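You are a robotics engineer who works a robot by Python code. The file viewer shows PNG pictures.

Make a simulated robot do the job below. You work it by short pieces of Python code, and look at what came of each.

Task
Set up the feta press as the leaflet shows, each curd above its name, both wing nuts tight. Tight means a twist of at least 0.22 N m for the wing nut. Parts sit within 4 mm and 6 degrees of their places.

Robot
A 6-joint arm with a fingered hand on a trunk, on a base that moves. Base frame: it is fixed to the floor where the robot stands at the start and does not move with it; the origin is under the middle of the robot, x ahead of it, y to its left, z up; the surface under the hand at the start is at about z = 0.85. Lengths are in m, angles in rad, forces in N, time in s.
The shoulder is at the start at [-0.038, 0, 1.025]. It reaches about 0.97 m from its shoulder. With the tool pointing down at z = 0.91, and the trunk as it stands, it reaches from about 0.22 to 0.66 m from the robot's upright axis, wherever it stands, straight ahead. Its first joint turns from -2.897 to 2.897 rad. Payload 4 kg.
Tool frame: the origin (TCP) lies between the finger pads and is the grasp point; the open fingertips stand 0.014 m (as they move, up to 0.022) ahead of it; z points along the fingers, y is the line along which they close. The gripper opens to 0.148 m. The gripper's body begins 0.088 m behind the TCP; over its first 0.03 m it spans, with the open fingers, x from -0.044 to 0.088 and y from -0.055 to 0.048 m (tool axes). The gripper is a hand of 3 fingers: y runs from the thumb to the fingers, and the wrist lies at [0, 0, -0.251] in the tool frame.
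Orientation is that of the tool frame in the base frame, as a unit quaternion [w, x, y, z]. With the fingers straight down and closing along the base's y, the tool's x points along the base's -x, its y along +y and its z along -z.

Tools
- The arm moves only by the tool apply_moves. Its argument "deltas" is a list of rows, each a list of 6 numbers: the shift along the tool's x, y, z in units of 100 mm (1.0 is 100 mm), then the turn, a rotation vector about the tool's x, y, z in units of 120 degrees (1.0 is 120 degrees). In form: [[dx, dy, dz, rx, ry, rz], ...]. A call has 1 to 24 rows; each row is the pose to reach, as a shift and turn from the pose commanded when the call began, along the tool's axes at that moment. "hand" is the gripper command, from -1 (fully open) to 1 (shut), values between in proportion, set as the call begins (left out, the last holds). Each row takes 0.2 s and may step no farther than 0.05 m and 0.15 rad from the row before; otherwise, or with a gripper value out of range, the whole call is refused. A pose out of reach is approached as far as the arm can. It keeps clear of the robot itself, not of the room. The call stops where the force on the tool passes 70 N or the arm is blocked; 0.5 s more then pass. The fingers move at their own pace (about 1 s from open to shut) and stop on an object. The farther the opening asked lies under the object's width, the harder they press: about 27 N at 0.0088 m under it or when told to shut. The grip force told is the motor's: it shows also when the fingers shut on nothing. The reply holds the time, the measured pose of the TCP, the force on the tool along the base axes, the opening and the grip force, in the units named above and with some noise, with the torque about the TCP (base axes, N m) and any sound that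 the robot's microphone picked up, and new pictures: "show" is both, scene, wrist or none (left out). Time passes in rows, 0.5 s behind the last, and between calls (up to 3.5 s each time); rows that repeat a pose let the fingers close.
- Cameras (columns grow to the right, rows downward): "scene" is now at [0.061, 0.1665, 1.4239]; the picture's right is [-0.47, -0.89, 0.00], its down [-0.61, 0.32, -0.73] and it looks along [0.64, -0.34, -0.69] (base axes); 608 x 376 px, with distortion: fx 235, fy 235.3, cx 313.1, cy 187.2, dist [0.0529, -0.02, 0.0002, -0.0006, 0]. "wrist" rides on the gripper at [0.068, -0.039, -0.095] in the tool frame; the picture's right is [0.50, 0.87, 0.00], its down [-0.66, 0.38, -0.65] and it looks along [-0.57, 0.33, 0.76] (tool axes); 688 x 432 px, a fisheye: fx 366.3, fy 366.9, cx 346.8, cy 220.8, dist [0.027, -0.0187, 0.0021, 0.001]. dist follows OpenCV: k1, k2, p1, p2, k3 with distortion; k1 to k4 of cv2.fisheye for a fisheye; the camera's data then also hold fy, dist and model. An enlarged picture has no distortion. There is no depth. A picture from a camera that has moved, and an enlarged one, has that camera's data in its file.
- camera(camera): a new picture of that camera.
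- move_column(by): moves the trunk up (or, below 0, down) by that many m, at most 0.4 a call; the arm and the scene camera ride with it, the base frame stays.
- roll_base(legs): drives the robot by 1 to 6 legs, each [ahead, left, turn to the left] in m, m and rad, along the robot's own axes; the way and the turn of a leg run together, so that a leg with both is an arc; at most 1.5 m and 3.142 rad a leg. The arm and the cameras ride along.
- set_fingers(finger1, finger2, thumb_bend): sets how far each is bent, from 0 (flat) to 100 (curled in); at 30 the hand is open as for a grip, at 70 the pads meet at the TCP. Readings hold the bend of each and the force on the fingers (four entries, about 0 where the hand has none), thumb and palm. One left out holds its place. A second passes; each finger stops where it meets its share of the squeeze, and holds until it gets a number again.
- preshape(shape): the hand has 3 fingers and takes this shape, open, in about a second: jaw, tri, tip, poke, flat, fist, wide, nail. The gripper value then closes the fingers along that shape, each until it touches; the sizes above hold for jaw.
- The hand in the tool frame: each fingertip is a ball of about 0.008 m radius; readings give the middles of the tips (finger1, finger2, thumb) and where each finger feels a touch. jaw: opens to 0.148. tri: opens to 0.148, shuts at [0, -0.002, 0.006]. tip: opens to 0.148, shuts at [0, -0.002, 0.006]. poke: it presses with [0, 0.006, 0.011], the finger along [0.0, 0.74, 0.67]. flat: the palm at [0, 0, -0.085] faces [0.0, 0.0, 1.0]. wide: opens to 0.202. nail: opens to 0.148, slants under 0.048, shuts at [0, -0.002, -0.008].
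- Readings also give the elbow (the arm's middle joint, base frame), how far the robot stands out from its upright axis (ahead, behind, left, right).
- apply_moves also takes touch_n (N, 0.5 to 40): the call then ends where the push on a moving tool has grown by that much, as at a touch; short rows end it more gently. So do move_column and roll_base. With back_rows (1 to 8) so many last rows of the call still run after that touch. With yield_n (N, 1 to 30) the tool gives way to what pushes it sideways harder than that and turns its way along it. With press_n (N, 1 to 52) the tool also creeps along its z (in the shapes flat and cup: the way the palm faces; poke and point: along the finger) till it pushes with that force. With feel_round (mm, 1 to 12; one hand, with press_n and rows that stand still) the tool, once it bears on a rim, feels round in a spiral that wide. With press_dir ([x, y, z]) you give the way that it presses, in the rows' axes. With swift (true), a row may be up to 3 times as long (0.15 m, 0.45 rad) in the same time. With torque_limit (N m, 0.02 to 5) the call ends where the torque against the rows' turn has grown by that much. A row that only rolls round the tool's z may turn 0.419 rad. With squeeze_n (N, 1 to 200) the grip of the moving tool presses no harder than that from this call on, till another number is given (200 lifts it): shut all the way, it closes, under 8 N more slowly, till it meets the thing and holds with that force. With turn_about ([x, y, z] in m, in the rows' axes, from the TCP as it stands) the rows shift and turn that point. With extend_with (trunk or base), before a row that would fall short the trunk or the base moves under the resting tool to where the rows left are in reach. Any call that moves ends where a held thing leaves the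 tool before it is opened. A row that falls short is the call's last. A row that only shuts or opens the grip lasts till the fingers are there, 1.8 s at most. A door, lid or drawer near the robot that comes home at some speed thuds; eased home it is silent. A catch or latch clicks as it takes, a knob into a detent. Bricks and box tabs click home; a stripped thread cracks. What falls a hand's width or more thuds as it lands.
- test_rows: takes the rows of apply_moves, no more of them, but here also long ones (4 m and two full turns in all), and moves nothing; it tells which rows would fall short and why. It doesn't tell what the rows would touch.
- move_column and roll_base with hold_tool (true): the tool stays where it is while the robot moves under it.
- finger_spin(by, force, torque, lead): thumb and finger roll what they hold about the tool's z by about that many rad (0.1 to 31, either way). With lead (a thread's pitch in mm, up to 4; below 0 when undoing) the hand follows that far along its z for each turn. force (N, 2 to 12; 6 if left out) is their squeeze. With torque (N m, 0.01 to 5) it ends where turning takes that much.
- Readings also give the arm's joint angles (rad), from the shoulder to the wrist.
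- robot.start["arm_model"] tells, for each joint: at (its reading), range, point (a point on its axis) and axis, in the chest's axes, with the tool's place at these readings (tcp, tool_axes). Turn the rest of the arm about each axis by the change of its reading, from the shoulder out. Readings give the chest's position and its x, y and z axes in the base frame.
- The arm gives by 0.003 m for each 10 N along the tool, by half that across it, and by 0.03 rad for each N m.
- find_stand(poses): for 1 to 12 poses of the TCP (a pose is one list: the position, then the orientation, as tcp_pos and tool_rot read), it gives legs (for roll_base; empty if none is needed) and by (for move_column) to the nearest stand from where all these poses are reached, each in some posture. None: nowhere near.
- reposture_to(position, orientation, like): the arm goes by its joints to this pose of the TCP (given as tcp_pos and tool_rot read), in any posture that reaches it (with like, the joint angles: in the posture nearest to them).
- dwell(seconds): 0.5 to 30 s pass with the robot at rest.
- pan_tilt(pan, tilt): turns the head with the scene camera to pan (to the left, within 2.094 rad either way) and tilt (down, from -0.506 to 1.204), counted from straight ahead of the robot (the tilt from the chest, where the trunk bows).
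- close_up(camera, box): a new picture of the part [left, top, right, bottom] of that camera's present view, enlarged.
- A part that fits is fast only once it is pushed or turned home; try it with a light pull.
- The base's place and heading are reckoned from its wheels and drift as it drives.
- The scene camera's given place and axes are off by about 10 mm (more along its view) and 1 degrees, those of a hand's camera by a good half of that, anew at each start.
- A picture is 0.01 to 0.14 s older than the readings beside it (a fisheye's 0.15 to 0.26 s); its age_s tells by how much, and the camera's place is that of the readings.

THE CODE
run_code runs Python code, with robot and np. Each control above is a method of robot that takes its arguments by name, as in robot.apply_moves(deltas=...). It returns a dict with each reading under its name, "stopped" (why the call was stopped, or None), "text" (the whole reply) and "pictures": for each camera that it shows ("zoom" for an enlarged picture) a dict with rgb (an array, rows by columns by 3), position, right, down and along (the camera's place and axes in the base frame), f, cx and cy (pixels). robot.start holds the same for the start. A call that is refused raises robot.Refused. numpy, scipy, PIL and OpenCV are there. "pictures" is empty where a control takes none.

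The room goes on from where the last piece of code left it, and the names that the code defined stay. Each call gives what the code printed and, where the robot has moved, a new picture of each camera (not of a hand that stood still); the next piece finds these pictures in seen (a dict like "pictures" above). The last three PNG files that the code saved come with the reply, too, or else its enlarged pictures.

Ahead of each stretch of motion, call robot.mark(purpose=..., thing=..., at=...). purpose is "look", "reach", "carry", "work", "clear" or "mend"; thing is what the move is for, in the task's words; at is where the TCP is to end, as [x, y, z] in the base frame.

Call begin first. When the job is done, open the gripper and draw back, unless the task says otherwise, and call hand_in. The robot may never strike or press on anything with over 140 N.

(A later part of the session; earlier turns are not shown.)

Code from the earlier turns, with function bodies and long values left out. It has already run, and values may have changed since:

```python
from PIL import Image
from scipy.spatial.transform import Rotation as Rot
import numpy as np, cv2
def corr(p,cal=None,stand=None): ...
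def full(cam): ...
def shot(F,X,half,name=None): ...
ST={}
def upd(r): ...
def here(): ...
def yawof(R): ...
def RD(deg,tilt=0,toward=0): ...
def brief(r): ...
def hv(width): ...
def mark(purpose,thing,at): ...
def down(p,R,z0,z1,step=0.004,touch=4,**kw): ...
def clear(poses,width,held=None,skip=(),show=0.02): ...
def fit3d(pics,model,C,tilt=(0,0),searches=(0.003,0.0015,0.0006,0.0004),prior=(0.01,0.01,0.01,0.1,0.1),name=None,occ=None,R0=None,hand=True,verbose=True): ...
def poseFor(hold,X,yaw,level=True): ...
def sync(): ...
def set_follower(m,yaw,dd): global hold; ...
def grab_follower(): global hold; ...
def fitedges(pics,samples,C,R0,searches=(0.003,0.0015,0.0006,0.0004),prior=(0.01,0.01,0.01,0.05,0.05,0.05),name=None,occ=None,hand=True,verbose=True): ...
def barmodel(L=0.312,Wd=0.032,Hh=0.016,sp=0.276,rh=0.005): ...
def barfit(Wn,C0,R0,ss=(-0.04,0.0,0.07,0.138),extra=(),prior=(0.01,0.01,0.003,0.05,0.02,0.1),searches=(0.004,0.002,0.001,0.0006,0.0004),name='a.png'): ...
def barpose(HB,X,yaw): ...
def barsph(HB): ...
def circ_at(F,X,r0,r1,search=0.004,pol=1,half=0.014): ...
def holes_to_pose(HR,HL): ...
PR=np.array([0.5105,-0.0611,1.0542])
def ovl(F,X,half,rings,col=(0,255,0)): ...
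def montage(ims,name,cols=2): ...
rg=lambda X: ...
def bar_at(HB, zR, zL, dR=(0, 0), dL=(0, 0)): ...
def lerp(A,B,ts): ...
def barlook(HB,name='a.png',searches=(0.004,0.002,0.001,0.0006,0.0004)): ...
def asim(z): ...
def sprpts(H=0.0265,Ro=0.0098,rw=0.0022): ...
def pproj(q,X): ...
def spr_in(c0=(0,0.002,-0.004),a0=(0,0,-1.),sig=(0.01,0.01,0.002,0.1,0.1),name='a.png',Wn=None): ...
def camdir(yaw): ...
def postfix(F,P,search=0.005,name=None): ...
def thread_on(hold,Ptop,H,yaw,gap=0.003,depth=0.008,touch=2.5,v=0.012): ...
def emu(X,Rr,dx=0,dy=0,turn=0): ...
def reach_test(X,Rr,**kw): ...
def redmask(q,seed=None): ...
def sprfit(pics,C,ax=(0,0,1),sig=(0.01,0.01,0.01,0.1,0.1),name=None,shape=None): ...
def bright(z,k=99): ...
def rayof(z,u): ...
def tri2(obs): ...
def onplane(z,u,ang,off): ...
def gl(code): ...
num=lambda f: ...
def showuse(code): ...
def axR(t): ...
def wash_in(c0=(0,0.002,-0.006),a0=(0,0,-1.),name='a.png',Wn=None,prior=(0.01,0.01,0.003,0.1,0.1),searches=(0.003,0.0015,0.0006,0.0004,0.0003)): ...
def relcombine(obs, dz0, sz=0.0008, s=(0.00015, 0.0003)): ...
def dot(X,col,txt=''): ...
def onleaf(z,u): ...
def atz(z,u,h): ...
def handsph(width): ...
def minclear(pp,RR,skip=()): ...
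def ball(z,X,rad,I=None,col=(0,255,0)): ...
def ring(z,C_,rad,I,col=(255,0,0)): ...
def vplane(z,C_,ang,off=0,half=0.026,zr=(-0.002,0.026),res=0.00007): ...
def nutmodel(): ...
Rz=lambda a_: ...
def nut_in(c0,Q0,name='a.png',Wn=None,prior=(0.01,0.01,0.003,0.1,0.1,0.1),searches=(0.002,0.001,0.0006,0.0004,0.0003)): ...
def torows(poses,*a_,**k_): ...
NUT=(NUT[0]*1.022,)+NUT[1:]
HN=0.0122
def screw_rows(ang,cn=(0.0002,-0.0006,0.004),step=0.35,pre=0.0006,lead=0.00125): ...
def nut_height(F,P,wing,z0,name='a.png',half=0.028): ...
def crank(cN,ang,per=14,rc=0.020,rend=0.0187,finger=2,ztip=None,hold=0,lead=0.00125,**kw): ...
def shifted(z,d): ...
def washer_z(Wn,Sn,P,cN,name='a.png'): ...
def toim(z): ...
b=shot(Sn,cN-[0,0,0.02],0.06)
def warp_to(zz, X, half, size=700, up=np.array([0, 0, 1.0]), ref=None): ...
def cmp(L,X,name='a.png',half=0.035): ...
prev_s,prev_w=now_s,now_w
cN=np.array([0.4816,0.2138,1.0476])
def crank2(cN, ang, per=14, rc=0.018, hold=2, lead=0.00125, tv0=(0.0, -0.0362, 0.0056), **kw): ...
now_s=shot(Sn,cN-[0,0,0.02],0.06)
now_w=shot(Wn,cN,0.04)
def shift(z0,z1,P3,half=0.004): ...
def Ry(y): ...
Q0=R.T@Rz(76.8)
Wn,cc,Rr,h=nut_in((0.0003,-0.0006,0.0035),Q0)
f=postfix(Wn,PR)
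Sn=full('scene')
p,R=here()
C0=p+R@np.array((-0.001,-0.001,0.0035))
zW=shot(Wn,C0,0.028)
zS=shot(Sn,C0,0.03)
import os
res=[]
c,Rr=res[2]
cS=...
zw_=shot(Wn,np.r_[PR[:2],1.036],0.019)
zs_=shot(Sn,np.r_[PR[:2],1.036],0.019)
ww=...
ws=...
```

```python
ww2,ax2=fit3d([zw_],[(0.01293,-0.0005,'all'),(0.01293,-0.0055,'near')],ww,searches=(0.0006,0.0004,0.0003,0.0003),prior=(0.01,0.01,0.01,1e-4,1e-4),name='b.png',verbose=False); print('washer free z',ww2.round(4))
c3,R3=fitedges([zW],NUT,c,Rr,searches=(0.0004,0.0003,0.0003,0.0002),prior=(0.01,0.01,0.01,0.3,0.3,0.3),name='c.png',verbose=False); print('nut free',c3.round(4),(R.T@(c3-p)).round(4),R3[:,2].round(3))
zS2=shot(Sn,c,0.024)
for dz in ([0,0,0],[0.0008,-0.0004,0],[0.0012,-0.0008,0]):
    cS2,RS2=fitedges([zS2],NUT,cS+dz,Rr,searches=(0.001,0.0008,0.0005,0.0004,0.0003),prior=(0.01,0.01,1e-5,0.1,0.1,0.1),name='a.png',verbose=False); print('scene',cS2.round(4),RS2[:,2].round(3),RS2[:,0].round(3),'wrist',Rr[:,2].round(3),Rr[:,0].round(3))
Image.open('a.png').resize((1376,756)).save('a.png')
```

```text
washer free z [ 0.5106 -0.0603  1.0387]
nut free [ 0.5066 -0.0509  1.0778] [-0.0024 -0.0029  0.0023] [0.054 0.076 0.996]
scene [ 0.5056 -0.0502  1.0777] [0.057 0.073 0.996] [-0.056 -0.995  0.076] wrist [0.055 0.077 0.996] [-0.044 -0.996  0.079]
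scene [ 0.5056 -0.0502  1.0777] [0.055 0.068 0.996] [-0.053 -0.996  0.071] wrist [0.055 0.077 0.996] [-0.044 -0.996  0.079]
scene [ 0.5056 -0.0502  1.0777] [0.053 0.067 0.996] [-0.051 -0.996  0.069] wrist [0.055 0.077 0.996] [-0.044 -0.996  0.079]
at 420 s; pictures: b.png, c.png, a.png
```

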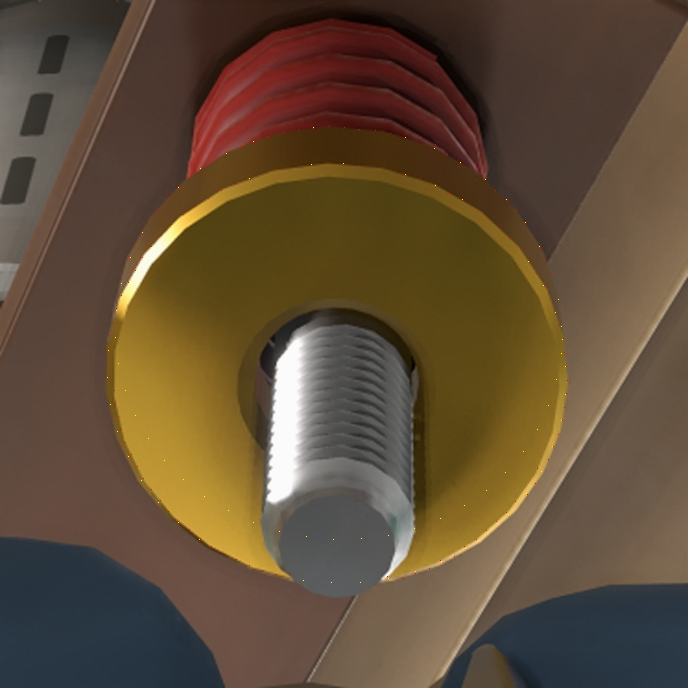

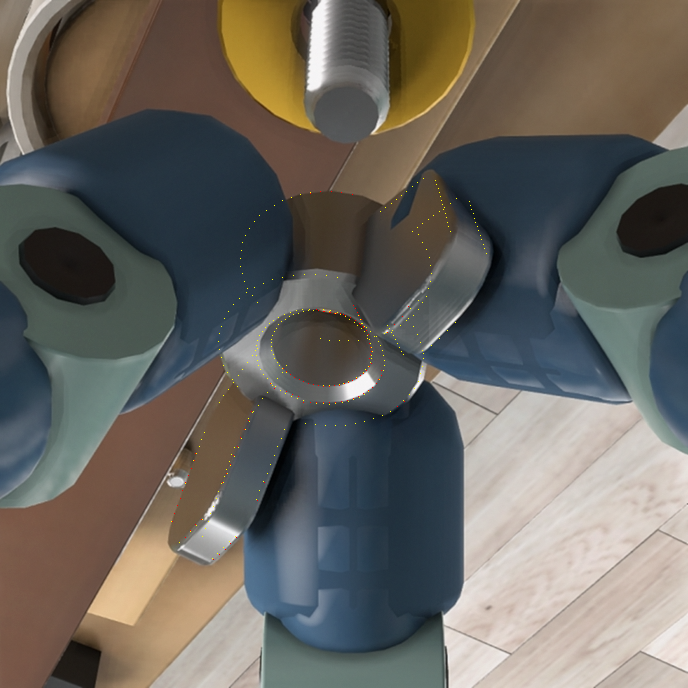

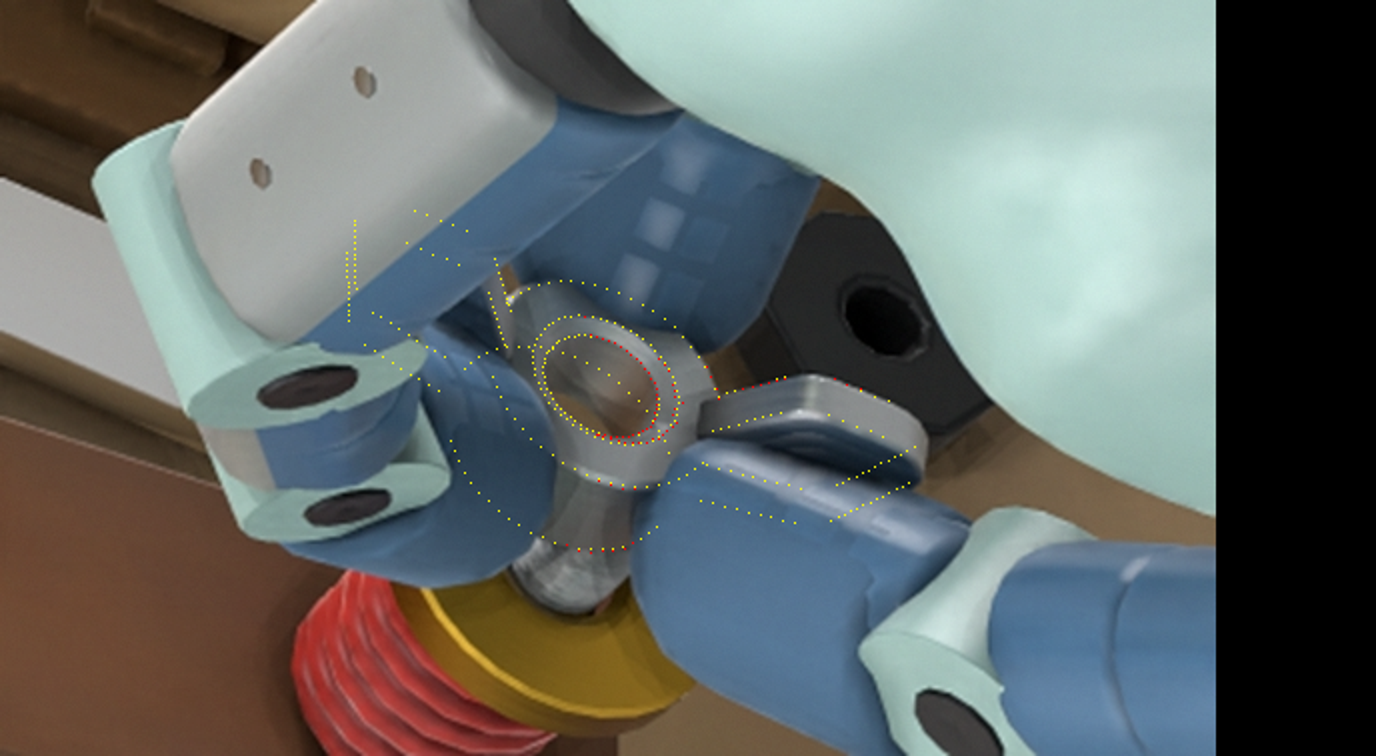

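```python
o=corr(zW)['position']; Pt=o+(f['X']-o)*(1.0565-o[2])/(f['X'][2]-o[2]); print('post top',Pt.round(4))
up=(R3[:,2]+RS2[:,2])/2; up/=np.linalg.norm(up)
hold=(R.T@(c3-p),R.T@up); print(hold)
pa,Ra=poseFor(hold,Pt+[0,0,HN+0.003],91); print(pa,Ra@hold[1],pa+Ra@hold[0])
print(robot.test_rows(deltas=torows([(pa,Ra)]))['text'][:200])
r,pa,Ra=thread_on(hold,Pt,HN,91,gap=0.003,depth=0.0145,touch=2.5)
Qh=R.T@R3
Wn,cc,Rr,h=nut_in(hold[0],Qh,searches=(0.001,0.0008,0.0006,0.0004,0.0003))
Sn=full('scene'); toim(shot(Sn,PR,0.04)).resize((1216,752)).save('b.png')
```

```text
post top [ 0.5106 -0.0609  1.0565]
(array([-0.00240641, -0.00287024,  0.0022801 ]), array([-0.06588848, -0.05384017, -0.9963734 ]))
[ 0.50766278 -0.06350926  1.07365874] [-0.  0.  1.] [ 0.51060245 -0.06091126  1.0717    ]
every row is in reach
fingertips at the last pose, as now bent (base frame): [[0.5, -0.068, 1.066], [0.499, -0.045, 1.068], [0.521, -0.058, 1.067]]
t421.9 p[ 0.5073 -0.0632  1.0671] yaw90.9 tilt4.6 F[-0.2, 0.4, 0.7] M[0.03, -0.02, -0.04] w0.0163 ff9.9 [6.8, 8.2, 0.0, 0.0, 12.1, 0.0] stop=stopped in row 8: the force on the tool changed by as much as was asked; the commanded pose now lies on the row's line, as far along as the tool got touch: [[0.0072, 0.0034, 0.0053], [-0.0088, 0.0025, 0.0048], [0.0, -0.0105, 0.0046]] joints allow a turn about the tool's z of: [5.934, 0.0] stopped in row 8: the force on the tool changed by as much as was asked; the commanded pose now lies on the row's line, as far along as the tool got
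aim z [ 0.5077 -0.0635  1.0562] touch would be at z 1.0707
nut [ 0.51   -0.0611  1.0657] up [ 0.01  -0.003  1.   ] wing deg -92.4 | in tool [-0.0015 -0.0019  0.0025] up [-0.058 -0.063 -0.996] wing [ 0.996  0.06  -0.062]
at 422 s; pictures: scene, wrist, a.png, b.png
```

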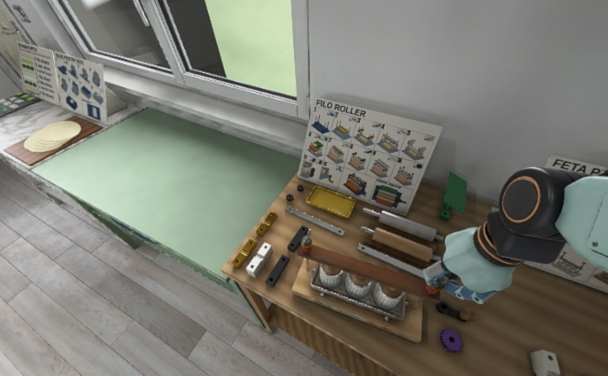

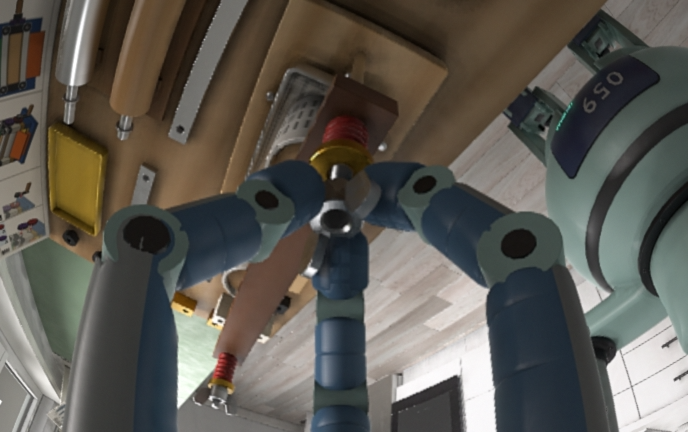

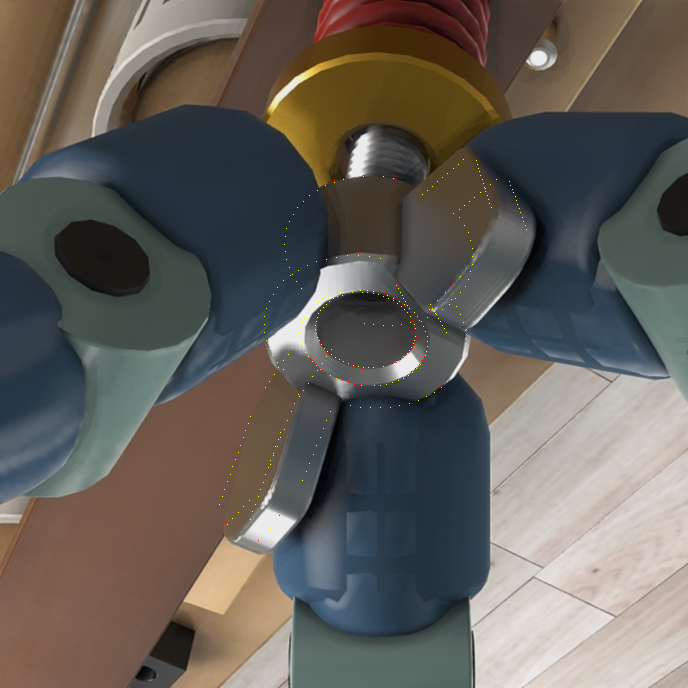

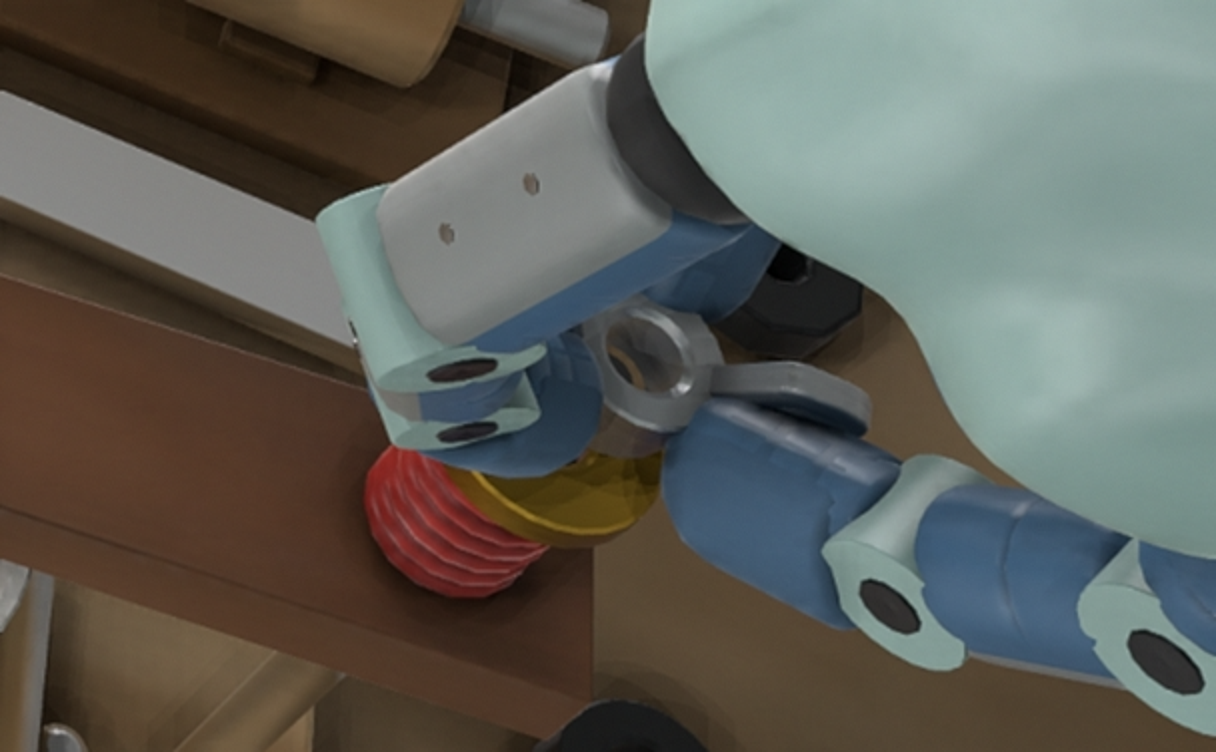

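```python
p,R=here()
r=down(p,R,p[2]-0.0025,p[2]-0.0125,step=0.0025,touch=3.5)
Wn,cc,Rr,h=nut_in(h[0],h[1],searches=(0.001,0.0008,0.0006,0.0004,0.0003))
Sn=full('scene'); toim(shot(Sn,PR,0.04)).resize((1216,752)).save('b.png')
```

```text
t423.3 p[ 0.5072 -0.0633  1.0553] yaw91.1 tilt4.5 F[0.0, -0.5, 1.8] M[-0.01, 0.02, 0.01] w0.0162 ff9.4 [7.0, 8.2, 0.0, 0.1, 12.5, 0.1] stop=None touch: [[0.0084, 0.0032, 0.0062], [-0.0095, 0.0024, 0.0043], [0.0006, -0.0104, 0.0048]] joints allow a turn about the tool's z of: [5.934, 0.0]
nut [ 0.5081 -0.0606  1.0534] up [-0.024 -0.003  1.   ] wing deg -89.9 | in tool [-0.0016 -0.0012  0.0029] up [-0.057 -0.027 -0.998] wing [ 0.998  0.017 -0.057]
at 423 s; pictures: scene, wrist, a.png, b.png
```

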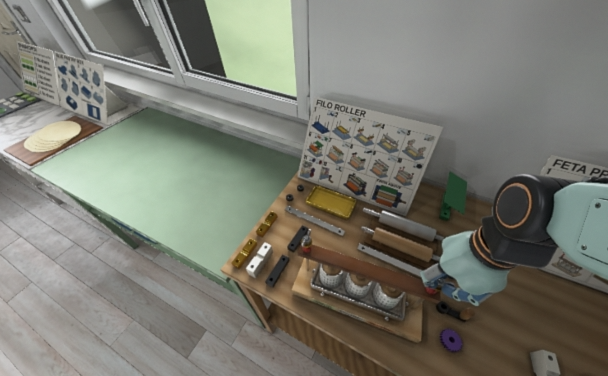

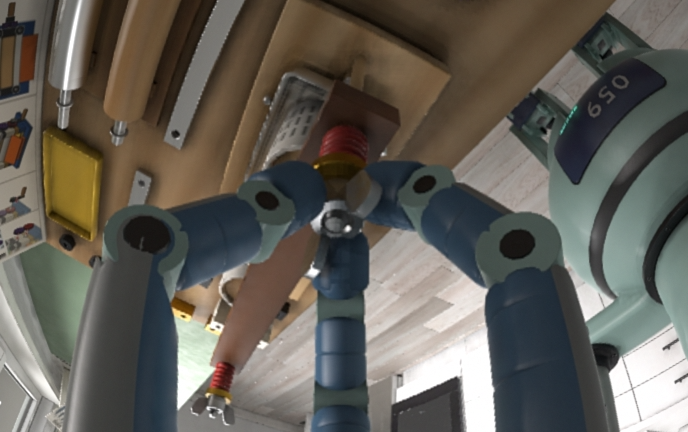

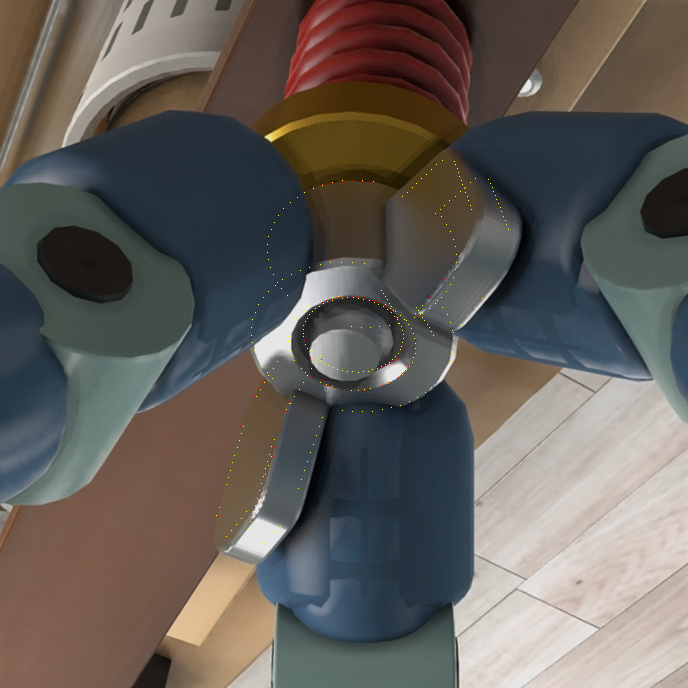

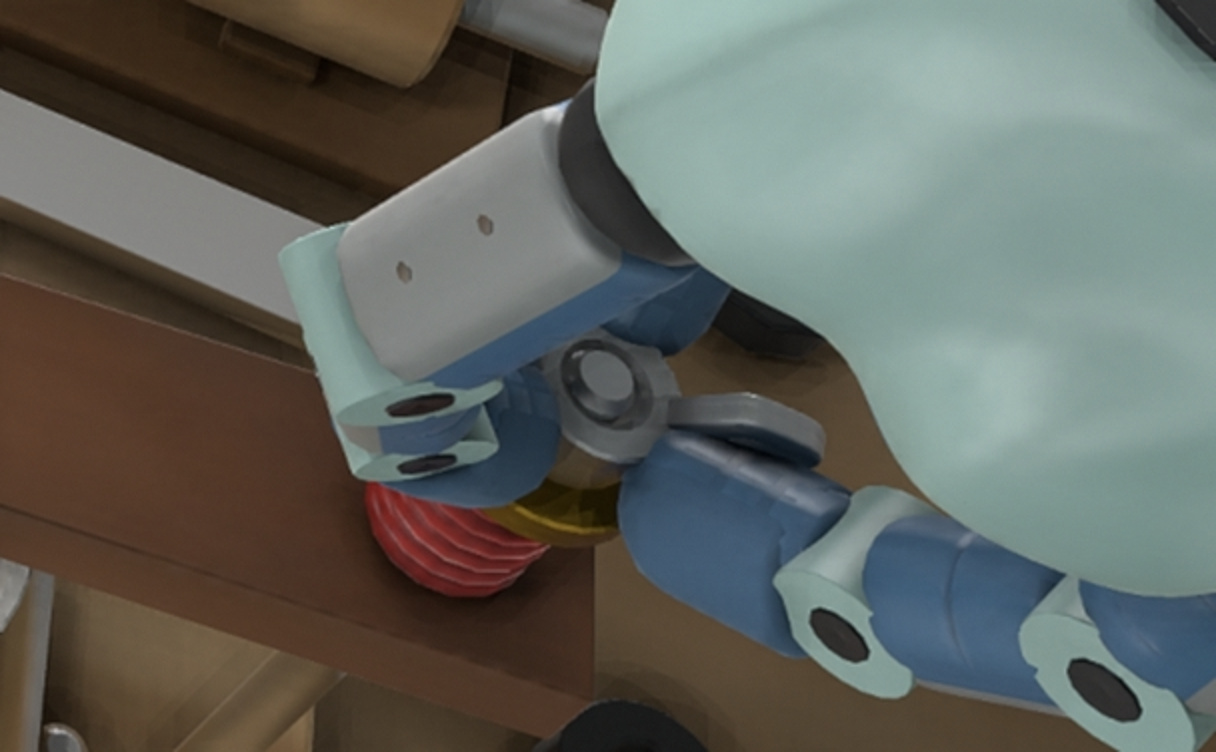

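```python
def screw_lv(ang,cn,step=0.3,pre=0.0005,lead=0.00125,t0=1.0,t1=5.0):
    p,R=here(); cn=np.array(cn); A=p+R@cn; R0=RD(yawof(R)); tv=Rot.from_matrix(R@R0.T).as_rotvec()
    n=int(np.ceil(abs(ang)/step))+1; w=np.array([0.5]+[1]*(n-2)+[0.5]); th=np.cumsum(w)/w.sum()*ang; out=[]
    for t in th:
        k=1-np.clip((t-t0)/(t1-t0),0,1); Rt=Rot.from_euler('z',-t).as_matrix()@Rot.from_rotvec(tv*k).as_matrix()@R0
        out.append((A-[0,0,pre+lead*t/(2*np.pi)]-Rt@cn,Rt))
    return out
poses=screw_lv(5.7,h[0]+[0,0,0.004]); poses+=poses[-1:]*2
t_=robot.test_rows(deltas=torows(poses))['text']; print(len(poses),t_[:300])
if 'every row' in t_:
    mark('work','wing nut',poses[-1][0])
    r=upd(robot.apply_moves(deltas=torows(poses),swift=True,torque_limit=0.15)); brief(r)
    Wn,cc,Rr,h=nut_in(h[0],Q0,searches=(0.0015,0.001,0.0008,0.0006,0.0004,0.0003))
    Sn=full('scene'); toim(shot(Sn,PR,0.04)).resize((1216,752)).save('b.png')
```

```text
22 every row is in reach
fingertips at the last pose, as now bent (base frame): [[0.508, -0.071, 1.047], [0.494, -0.051, 1.048], [0.518, -0.05, 1.048]]
t427.9 p[ 0.5098 -0.064   1.0532] yaw124.6 tilt0.6 F[1.5, 0.8, 2.6] M[-0.01, -0.01, 0.0] w0.0157 ff13.7 [10.4, 12.2, 0.0, 0.0, 15.2, 0.0] stop=None mean force: [1.2, 1.58, 2.7] touch: [[0.007, 0.0039, 0.0044], [-0.0089, 0.0027, 0.0053], [0.0001, -0.0111, 0.0052]] joints allow a turn about the tool's z of: [0.0, -5.76]
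nut [ 0.5097 -0.0613  1.0516] up [ 0.014 -0.026  1.   ] wing deg -54.4 | in tool [-0.0007 -0.002   0.0015] up [ 0.025 -0.007 -1.   ] wing [ 0.999 -0.02   0.025]
at 428 s; pictures: scene, wrist, a.png, b.png
```

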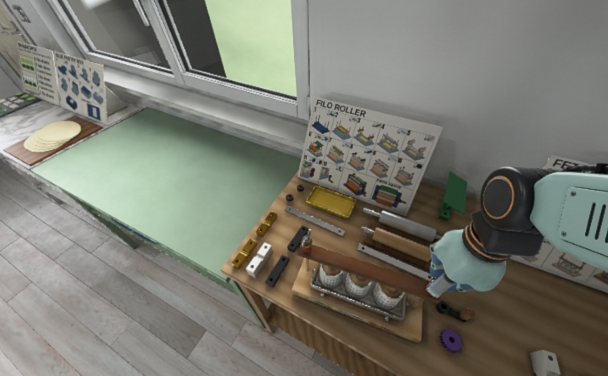

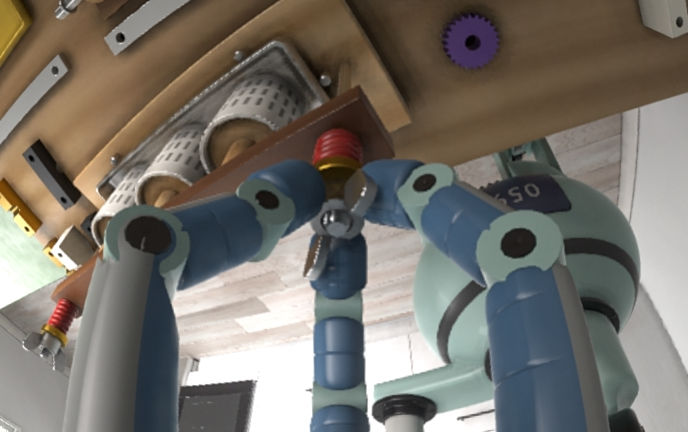

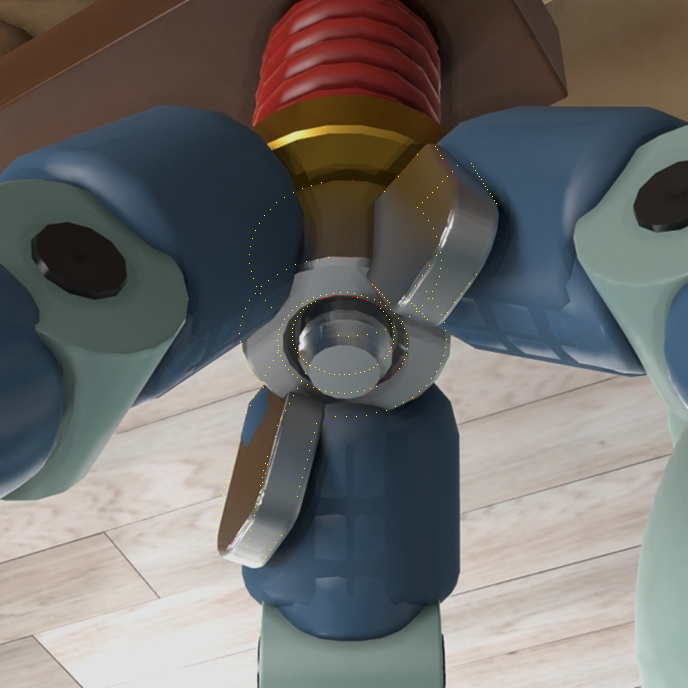

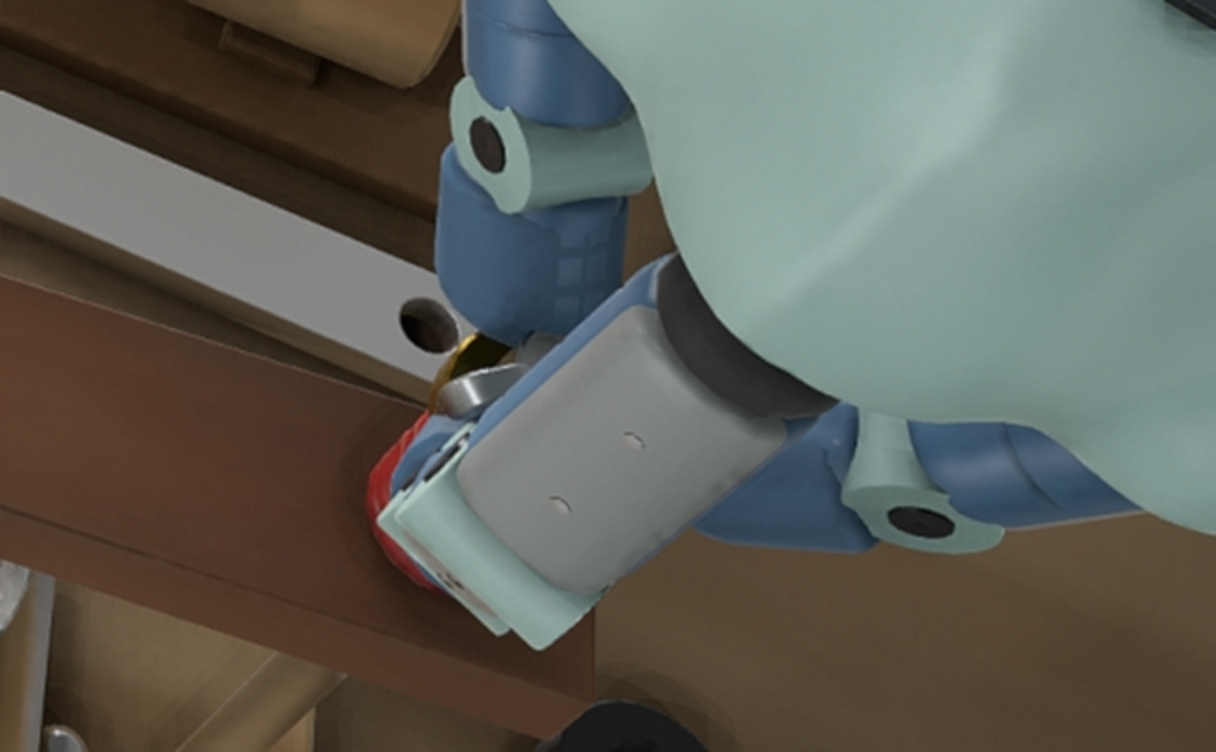

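```python
p,R=here()
poses=[(p+[-0.0002,-0.0003,0.0013],R),(p+[-0.0003,-0.0004,0.0026],R)]; poses+=poses[-1:]*2
r=upd(robot.apply_moves(deltas=torows(poses),touch_n=7)); brief(r)
Wn,cc,Rr,h=nut_in(h[0],h[1],searches=(0.001,0.0008,0.0006,0.0004,0.0003),name='b.png')
cR,wR=nut_height(Wn,PR,-54,cc[2])
```

```text
t429.1 p[ 0.5093 -0.0631  1.0545] yaw124.5 tilt0.4 F[2.8, 1.5, -3.7] M[-0.01, -0.02, 0.02] w0.0154 ff13.9 [9.9, 11.1, 0.0, 0.0, 15.1, 0.0] stop=None mean force: [2.09, 1.31, -3.95] touch: [[0.0068, 0.0038, 0.0045], [-0.0085, 0.0028, 0.0045], [0.0002, -0.0103, 0.0054]] joints allow a turn about the tool's z of: [0.0, -5.76]
nut [ 0.5099 -0.0615  1.0522] up [ 0.012 -0.023  1.   ] wing deg -55.2 | in tool [-0.0003 -0.0023  0.0015] up [ 0.022 -0.    -1.   ] wing [ 1.    -0.006  0.022]
post [-1.9 -0.1  0. ] 0.84 hub top 1.05258 bottom 1.04038 wing -49.3
at 429 s; pictures: scene, wrist, b.png, a.png
```

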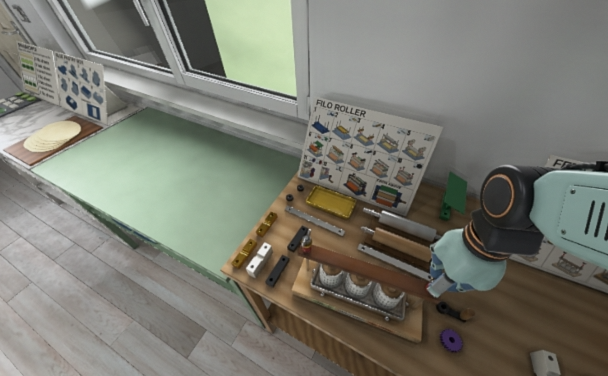

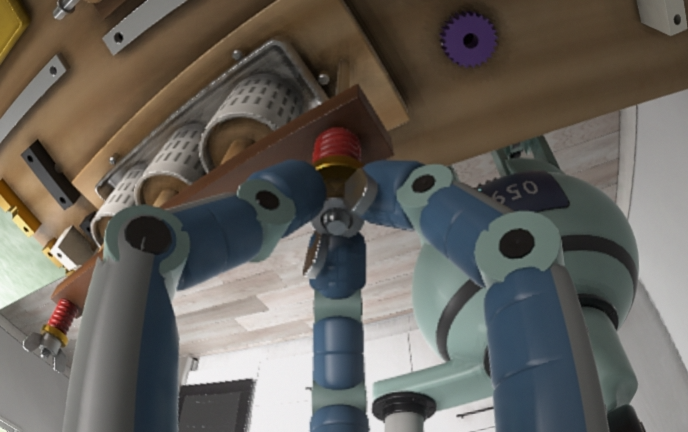

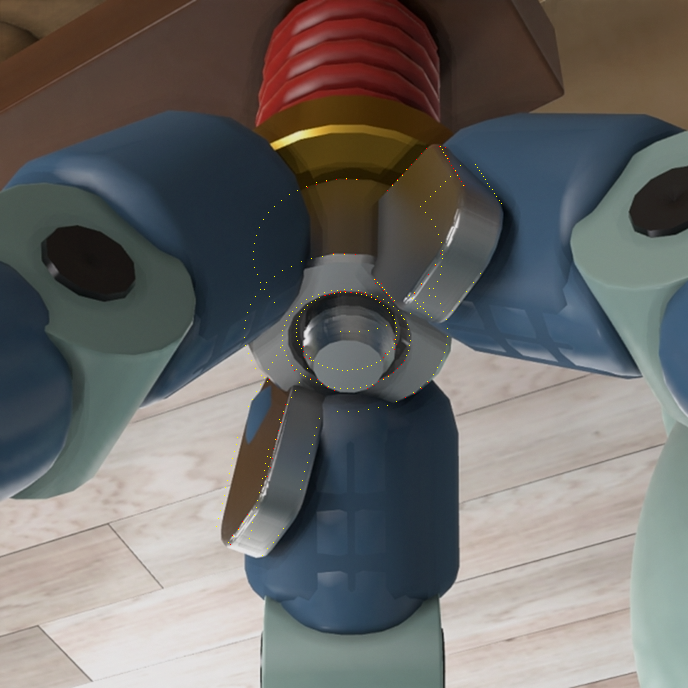

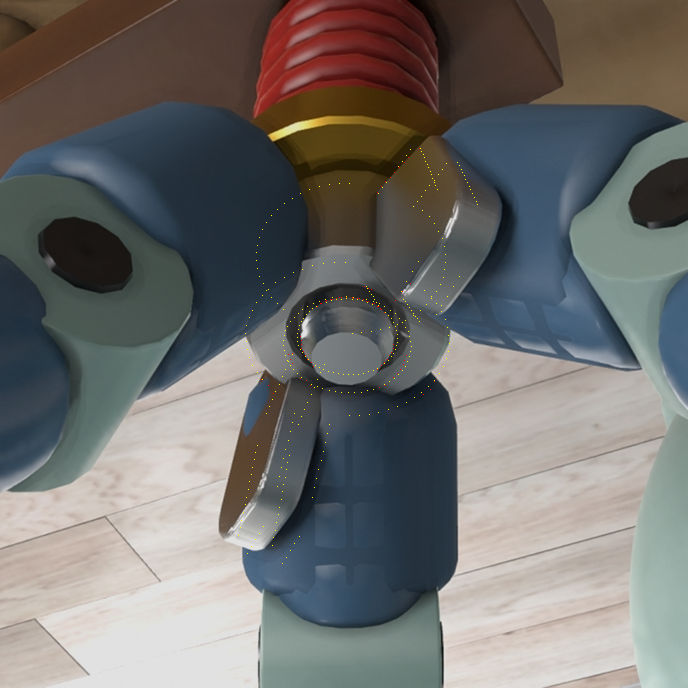

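```python
TV=np.array((0.0,-0.0362,0.0056))
def crank3(cN,ang,dyaw=0,per=14,rc=0.019,rend=0.018,hold=2,lead=0.00125,dz=0.005,setup=False,dry=False,**kw):
    p,R=here(); y=yawof(R); tip=p+R@(np.array(ST['r']['fingertips'][2]) if setup else TV); d=(tip-cN)[:2]; th0=np.arctan2(d[1],d[0]); z0=cN[2]+dz
    n=int(np.ceil(ang/(2*np.pi/per)+0.8-1e-6))+(1 if setup else 0); w=np.array(([0.1,0.5] if setup else [0.6])+[1]*(n-(3 if setup else 2))+[0.6]); s=np.cumsum(w)/w.sum(); th=s*ang
    rr=np.array([(np.linalg.norm(d)+rc)/2]+[rc]*(n-2)+[rend]); poses=[]
    for i,(t,r_) in enumerate(zip(th,rr)):
        Rt=RD(y+dyaw*s[i]); q=np.array([cN[0]+r_*np.cos(th0-t),cN[1]+r_*np.sin(th0-t),z0-lead*t/(2*np.pi)])-Rt@TV
        if setup and i<2: q=p+(q-p)*(0.12,0.6)[i]
        poses.append((q,Rt))
    poses+=poses[-1:]*hold
    t_=robot.test_rows(deltas=torows(poses))['text']; print(len(poses),t_[:22],'from',round(float(np.degrees(th0)),1),'r',round(float(np.linalg.norm(d)),4),'z',round(z0,4),'max turn/row',round(np.radians(abs(dyaw))/w.sum(),3))
    if 'every row' not in t_: print(t_); return None
    if dry: return poses
    r=upd(robot.apply_moves(deltas=torows(poses),**kw)); brief(r); print('tip angle aimed',round(float(np.degrees(th0-ang)),1)); return r
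def after(cN,P,wing,z0):
    global Wn,Sn,prev_s,prev_w,now_s,now_w
    Wn=sync(); Sn=full('scene'); p,R=here(); tv=p+R@np.array(ST['r']['fingertips'][2]); d=tv-cN; a=np.degrees(np.arctan2(d[1],d[0]))
    print('tip r',round(np.hypot(d[0],d[1]),4),'ang',round(a,1),'z',round(tv[2],4),ST['r'].get('mean force'),ST['r']['fingertips'][2],ST['r']['finger forces'])
    toim(shot(Sn,P-[0,0,0.015],0.04)).resize((1216,752)).save('b.png')
    return nut_height(Wn,P,a-30 if wing is None else wing,z0)
cR=np.array([0.5096,-0.0614,1.0519])
ps=crank3(cR,np.radians(510),dyaw=150,setup=True,dry=True)
print(clear(ps,0.056,None,('postR','spR'),show=2))
r=crank3(cR,np.radians(510),dyaw=150,setup=True,hand=hv(0.056))
cR2,wR=after(cR,PR,None,1.0503)
```

```text
24 every row is in reach
 from 32.1 r 0.0132 z 1.0569 max turn/row 0.13
{'bar': (44.1, 0), 'fR': (73.0, 0), 'mR': (92.2, 0), 'fM': (122.1, 12), 'mM': (128.1, 12), 'trayR': (142.1, 0), 'trayF': (142.2, 0), 'rollers': (142.3, 16), 'trayB': (142.6, 0), 'crankh': (147.1, 5), 'base': (161.5, 0), 'crank': (178.2, 0), 'gear': (181.2, 0), 'mL': (182.4, 12), 'fL': (184.5, 12), 'nutB': (193.8, 18), 'nL': (202.6, 21), 'nutA': (213.0, 18), 'postL': (219.6, 21), 'spL': (221.3, 21), 'wblock': (233.7, 5), 'gp7': (268.5, 16), 'trayL': (269.2, 0), 'gp6': (270.6, 16), 'gp5': (272.9, 16), 'gp4': (275.5, 16), 'gp3': (278.3, 16), 'gp2': (281.4, 16), 'leaf2': (281.9, 16), 'gp1': (284.6, 16), 'gp0': (288.1, 16), 'fpost0': (290.9, 5), 'fpost1': (302.3, 5), 'leaf': (302.5, 18), 'gbase': (304.3, 16), 'gpost': (305.0, 16), 'filo': (306.5, 5), 'backwall': (376.8, 16), 'orange3': (400.6, 5), 'orange2': (416.9, 5), 'orange1': (433.3, 5), 'orange0': (449.6, 5), 'fpost2': (481.6, 5), 'fpost3': (489.7, 4), 'wn2': (607.8, 5), 'redgear': (637.4, 5), 'sidewall': (729.5,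 5)}
24 every row is in reach
 from 32.1 r 0.0132 z 1.0569 max turn/row 0.13
t434.3 p[ 0.5387 -0.0756  1.0631] yaw-85.3 tilt0.3 F[2.2, -1.5, 0.3] M[-0.03, 0.03, 0.06] w0.0576 ff0.0 [0.0, 0.0, 0.0, 0.0, 2.3, 0.0] stop=None mean force: [1.93, -1.18, 0.75] touch: [-, -, [0.0067, -0.0416, 0.0031]] joints allow a turn about the tool's z of: [2.793, -3.142]
tip angle aimed -477.9
tip r 0.0189 ang -122.5 z 1.0569 [1.93, -1.18, 0.75] [0.0005, -0.0383, 0.0058] [0.0, 0.0, 0.0, 0.0, 2.3, 0.0]
post [-0.3  0.3  0. ] 0.63 hub top 1.04954 bottom 1.03734 wing -147.0
at 434 s; pictures: scene, wrist, b.png, a.png
```

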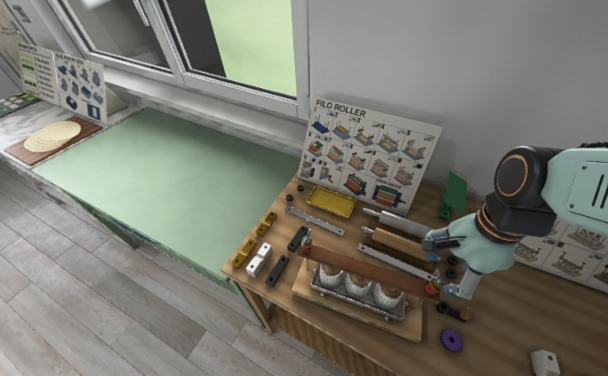

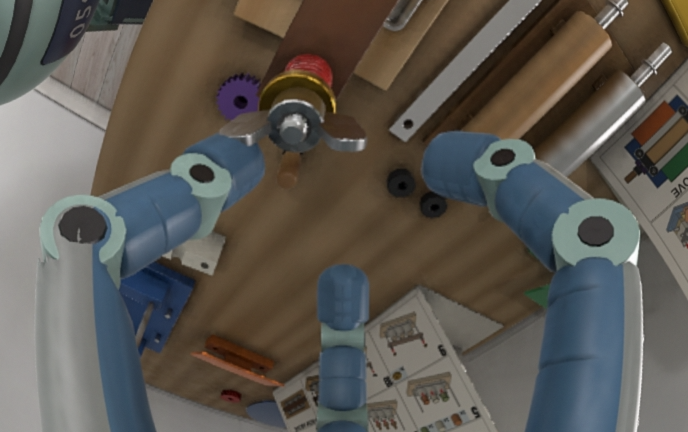

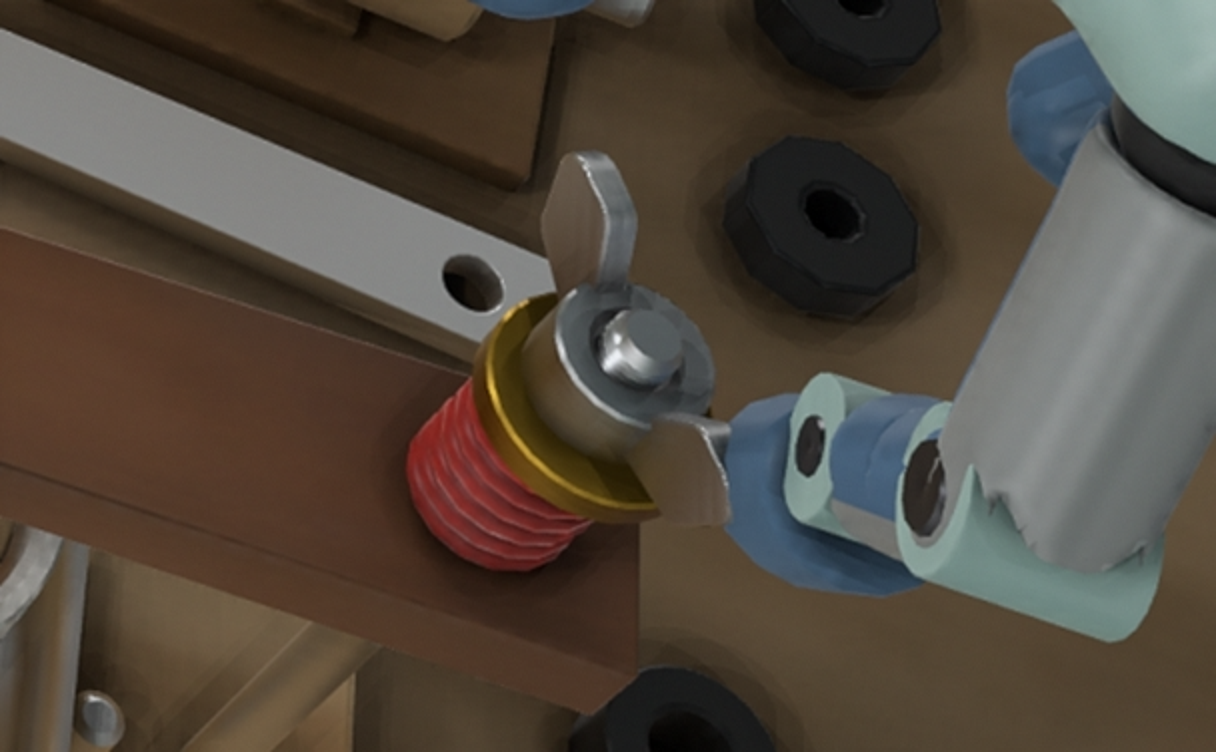

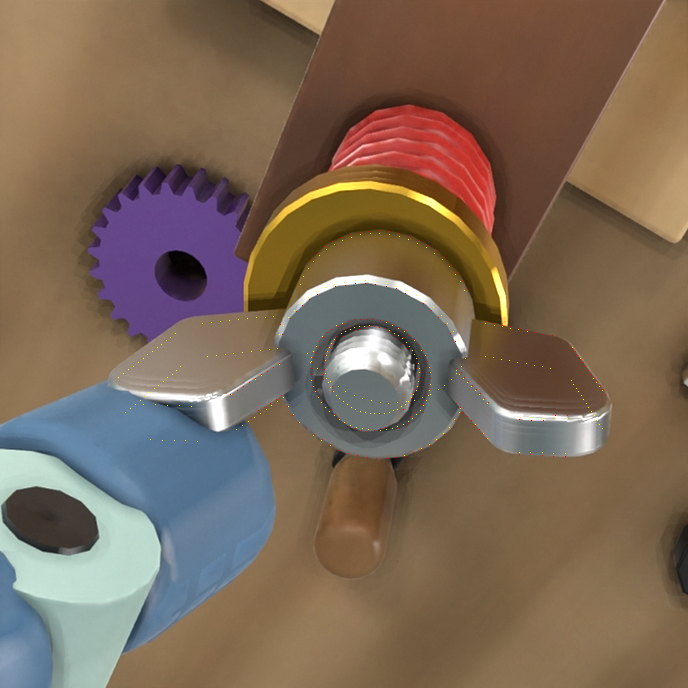

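```python
zwR=washer_z(Wn,Sn,PR,cR2)
zz=shot(Wn,np.r_[PR[:2],1.036],0.019)
w2,_=fit3d([zz],[(0.01293,-0.0005,'all'),(0.01293,-0.0055,'near')],np.r_[cR2[:2],1.037],searches=(0.001,0.0006,0.0004,0.0003,0.0003),prior=(0.01,0.01,0.01,1e-4,1e-4),name='c.png',verbose=False); print('washer free z',w2.round(4))
c3,R3=fitedges([shot(Wn,cR2,0.028)],NUT,cR2,Rz(wR),searches=(0.0004,0.0003,0.0003,0.0002),prior=(0.01,0.01,0.01,0.1,0.1,0.1),name=None,verbose=False); print('nut free',c3.round(4),R3[:,2].round(3),'bottom',c3[2]-HN)
sL=shot(Sn,cN-[0,0,0.02],0.06)
o=corr(sL)['position']; X=np.r_[cN[:2],1.04]; u=X-o; u[2]=0; u/=np.linalg.norm(u); ex=np.cross(u,[0,0,1.])
for nm,P3 in (('spring',np.r_[cN[:2],1.01]-u*0.01-ex*0.004),('bar corner',np.array([0.4655,0.2320,0.9993])),('black block hole',np.r_[X[:2],1.0245]-ex*0.033)):
    print(nm,shift(b,sL,P3),shift(now_s,sL,P3))
```

```text
each [[-0.7, -1.0, -18.6], [-0.2, -0.6, -18.6]] -> [ -0.88  -0.29 -17.17]
washer top 1.03703
washer free z [ 0.5094 -0.0613  1.0371]
nut free [ 0.5101 -0.0602  1.0506] [ 0.01  -0.011  1.   ] bottom 1.0384024914219276
spring (-0.4, -0.5, 0.98) (0.0, -0.1, 0.96)
bar corner (-0.1, -0.7, 0.99) (0.0, -0.1, 0.98)
black block hole (0.0, -0.3, 0.99) (0.1, 0.0, 0.99)
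at 434 s; pictures: a.png, b.png, c.png
```

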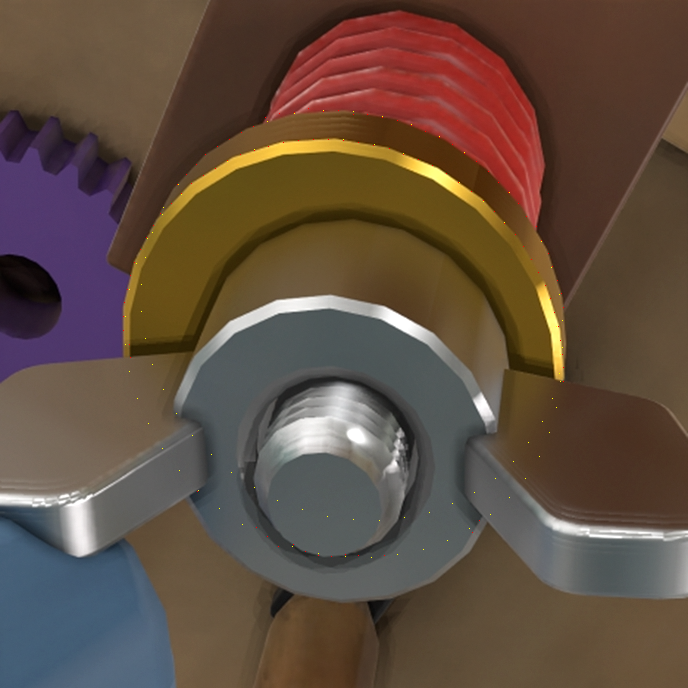

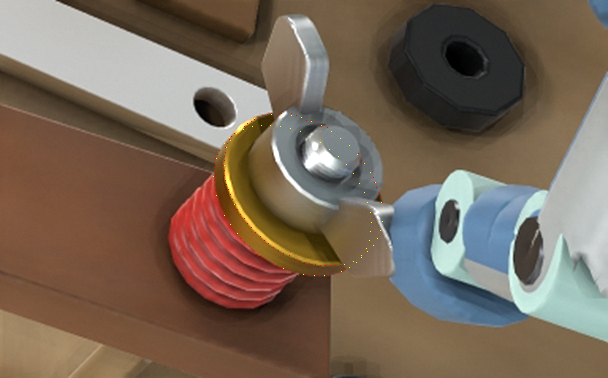

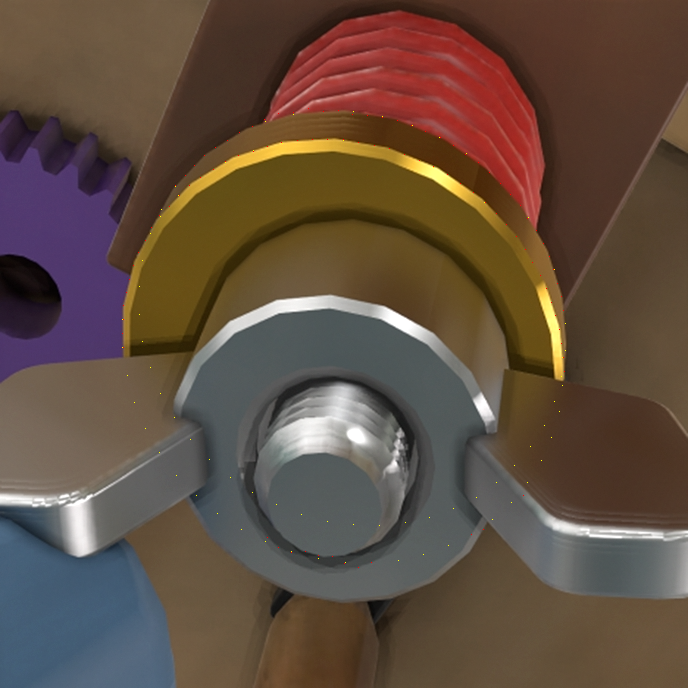

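```python
sR0=shot(Sn,PR-[0,0,0.03],0.06); sL0=sL
cR=np.array([0.5101,-0.0608,1.0500])
r=crank3(cR,np.radians(450),dyaw=125,rc=0.018,rend=0.018,touch_n=5.0)
cR2,wR=after(cR,PR,None,1.0485)
```

```text
21 every row is in reach
 from -116.8 r 0.0189 z 1.055 max turn/row 0.12
t438.7 p[ 0.5375 -0.0262  1.0604] yaw-14.5 tilt0.3 F[2.5, 3.6, 1.3] M[-0.03, 0.02, 0.06] w0.057 ff0.1 [0.0, 0.0, 0.0, 0.1, 4.5, 0.0] stop=stopped in row 12: the force on the tool changed by as much as was asked; the commanded pose now lies on the row's line, as far along as the tool got touch: [-, -, [0.0032, -0.0464, 0.0024]] joints allow a turn about the tool's z of: [3.84, -2.094] stopped in row 12: the force on the tool changed by as much as was asked; the commanded pose now lies on the row's line, as far along as the tool got
tip angle aimed -566.8
tip r 0.0172 ang -6.8 z 1.0549 None [-0.0001, -0.0376, 0.0071] [0.0, 0.0, 0.0, 0.1, 4.5, 0.0]
post [0.1 1.  0. ] 0.58 hub top 1.04881 bottom 1.03661 wing -41.4
at 439 s; pictures: scene, wrist, b.png, a.png
```

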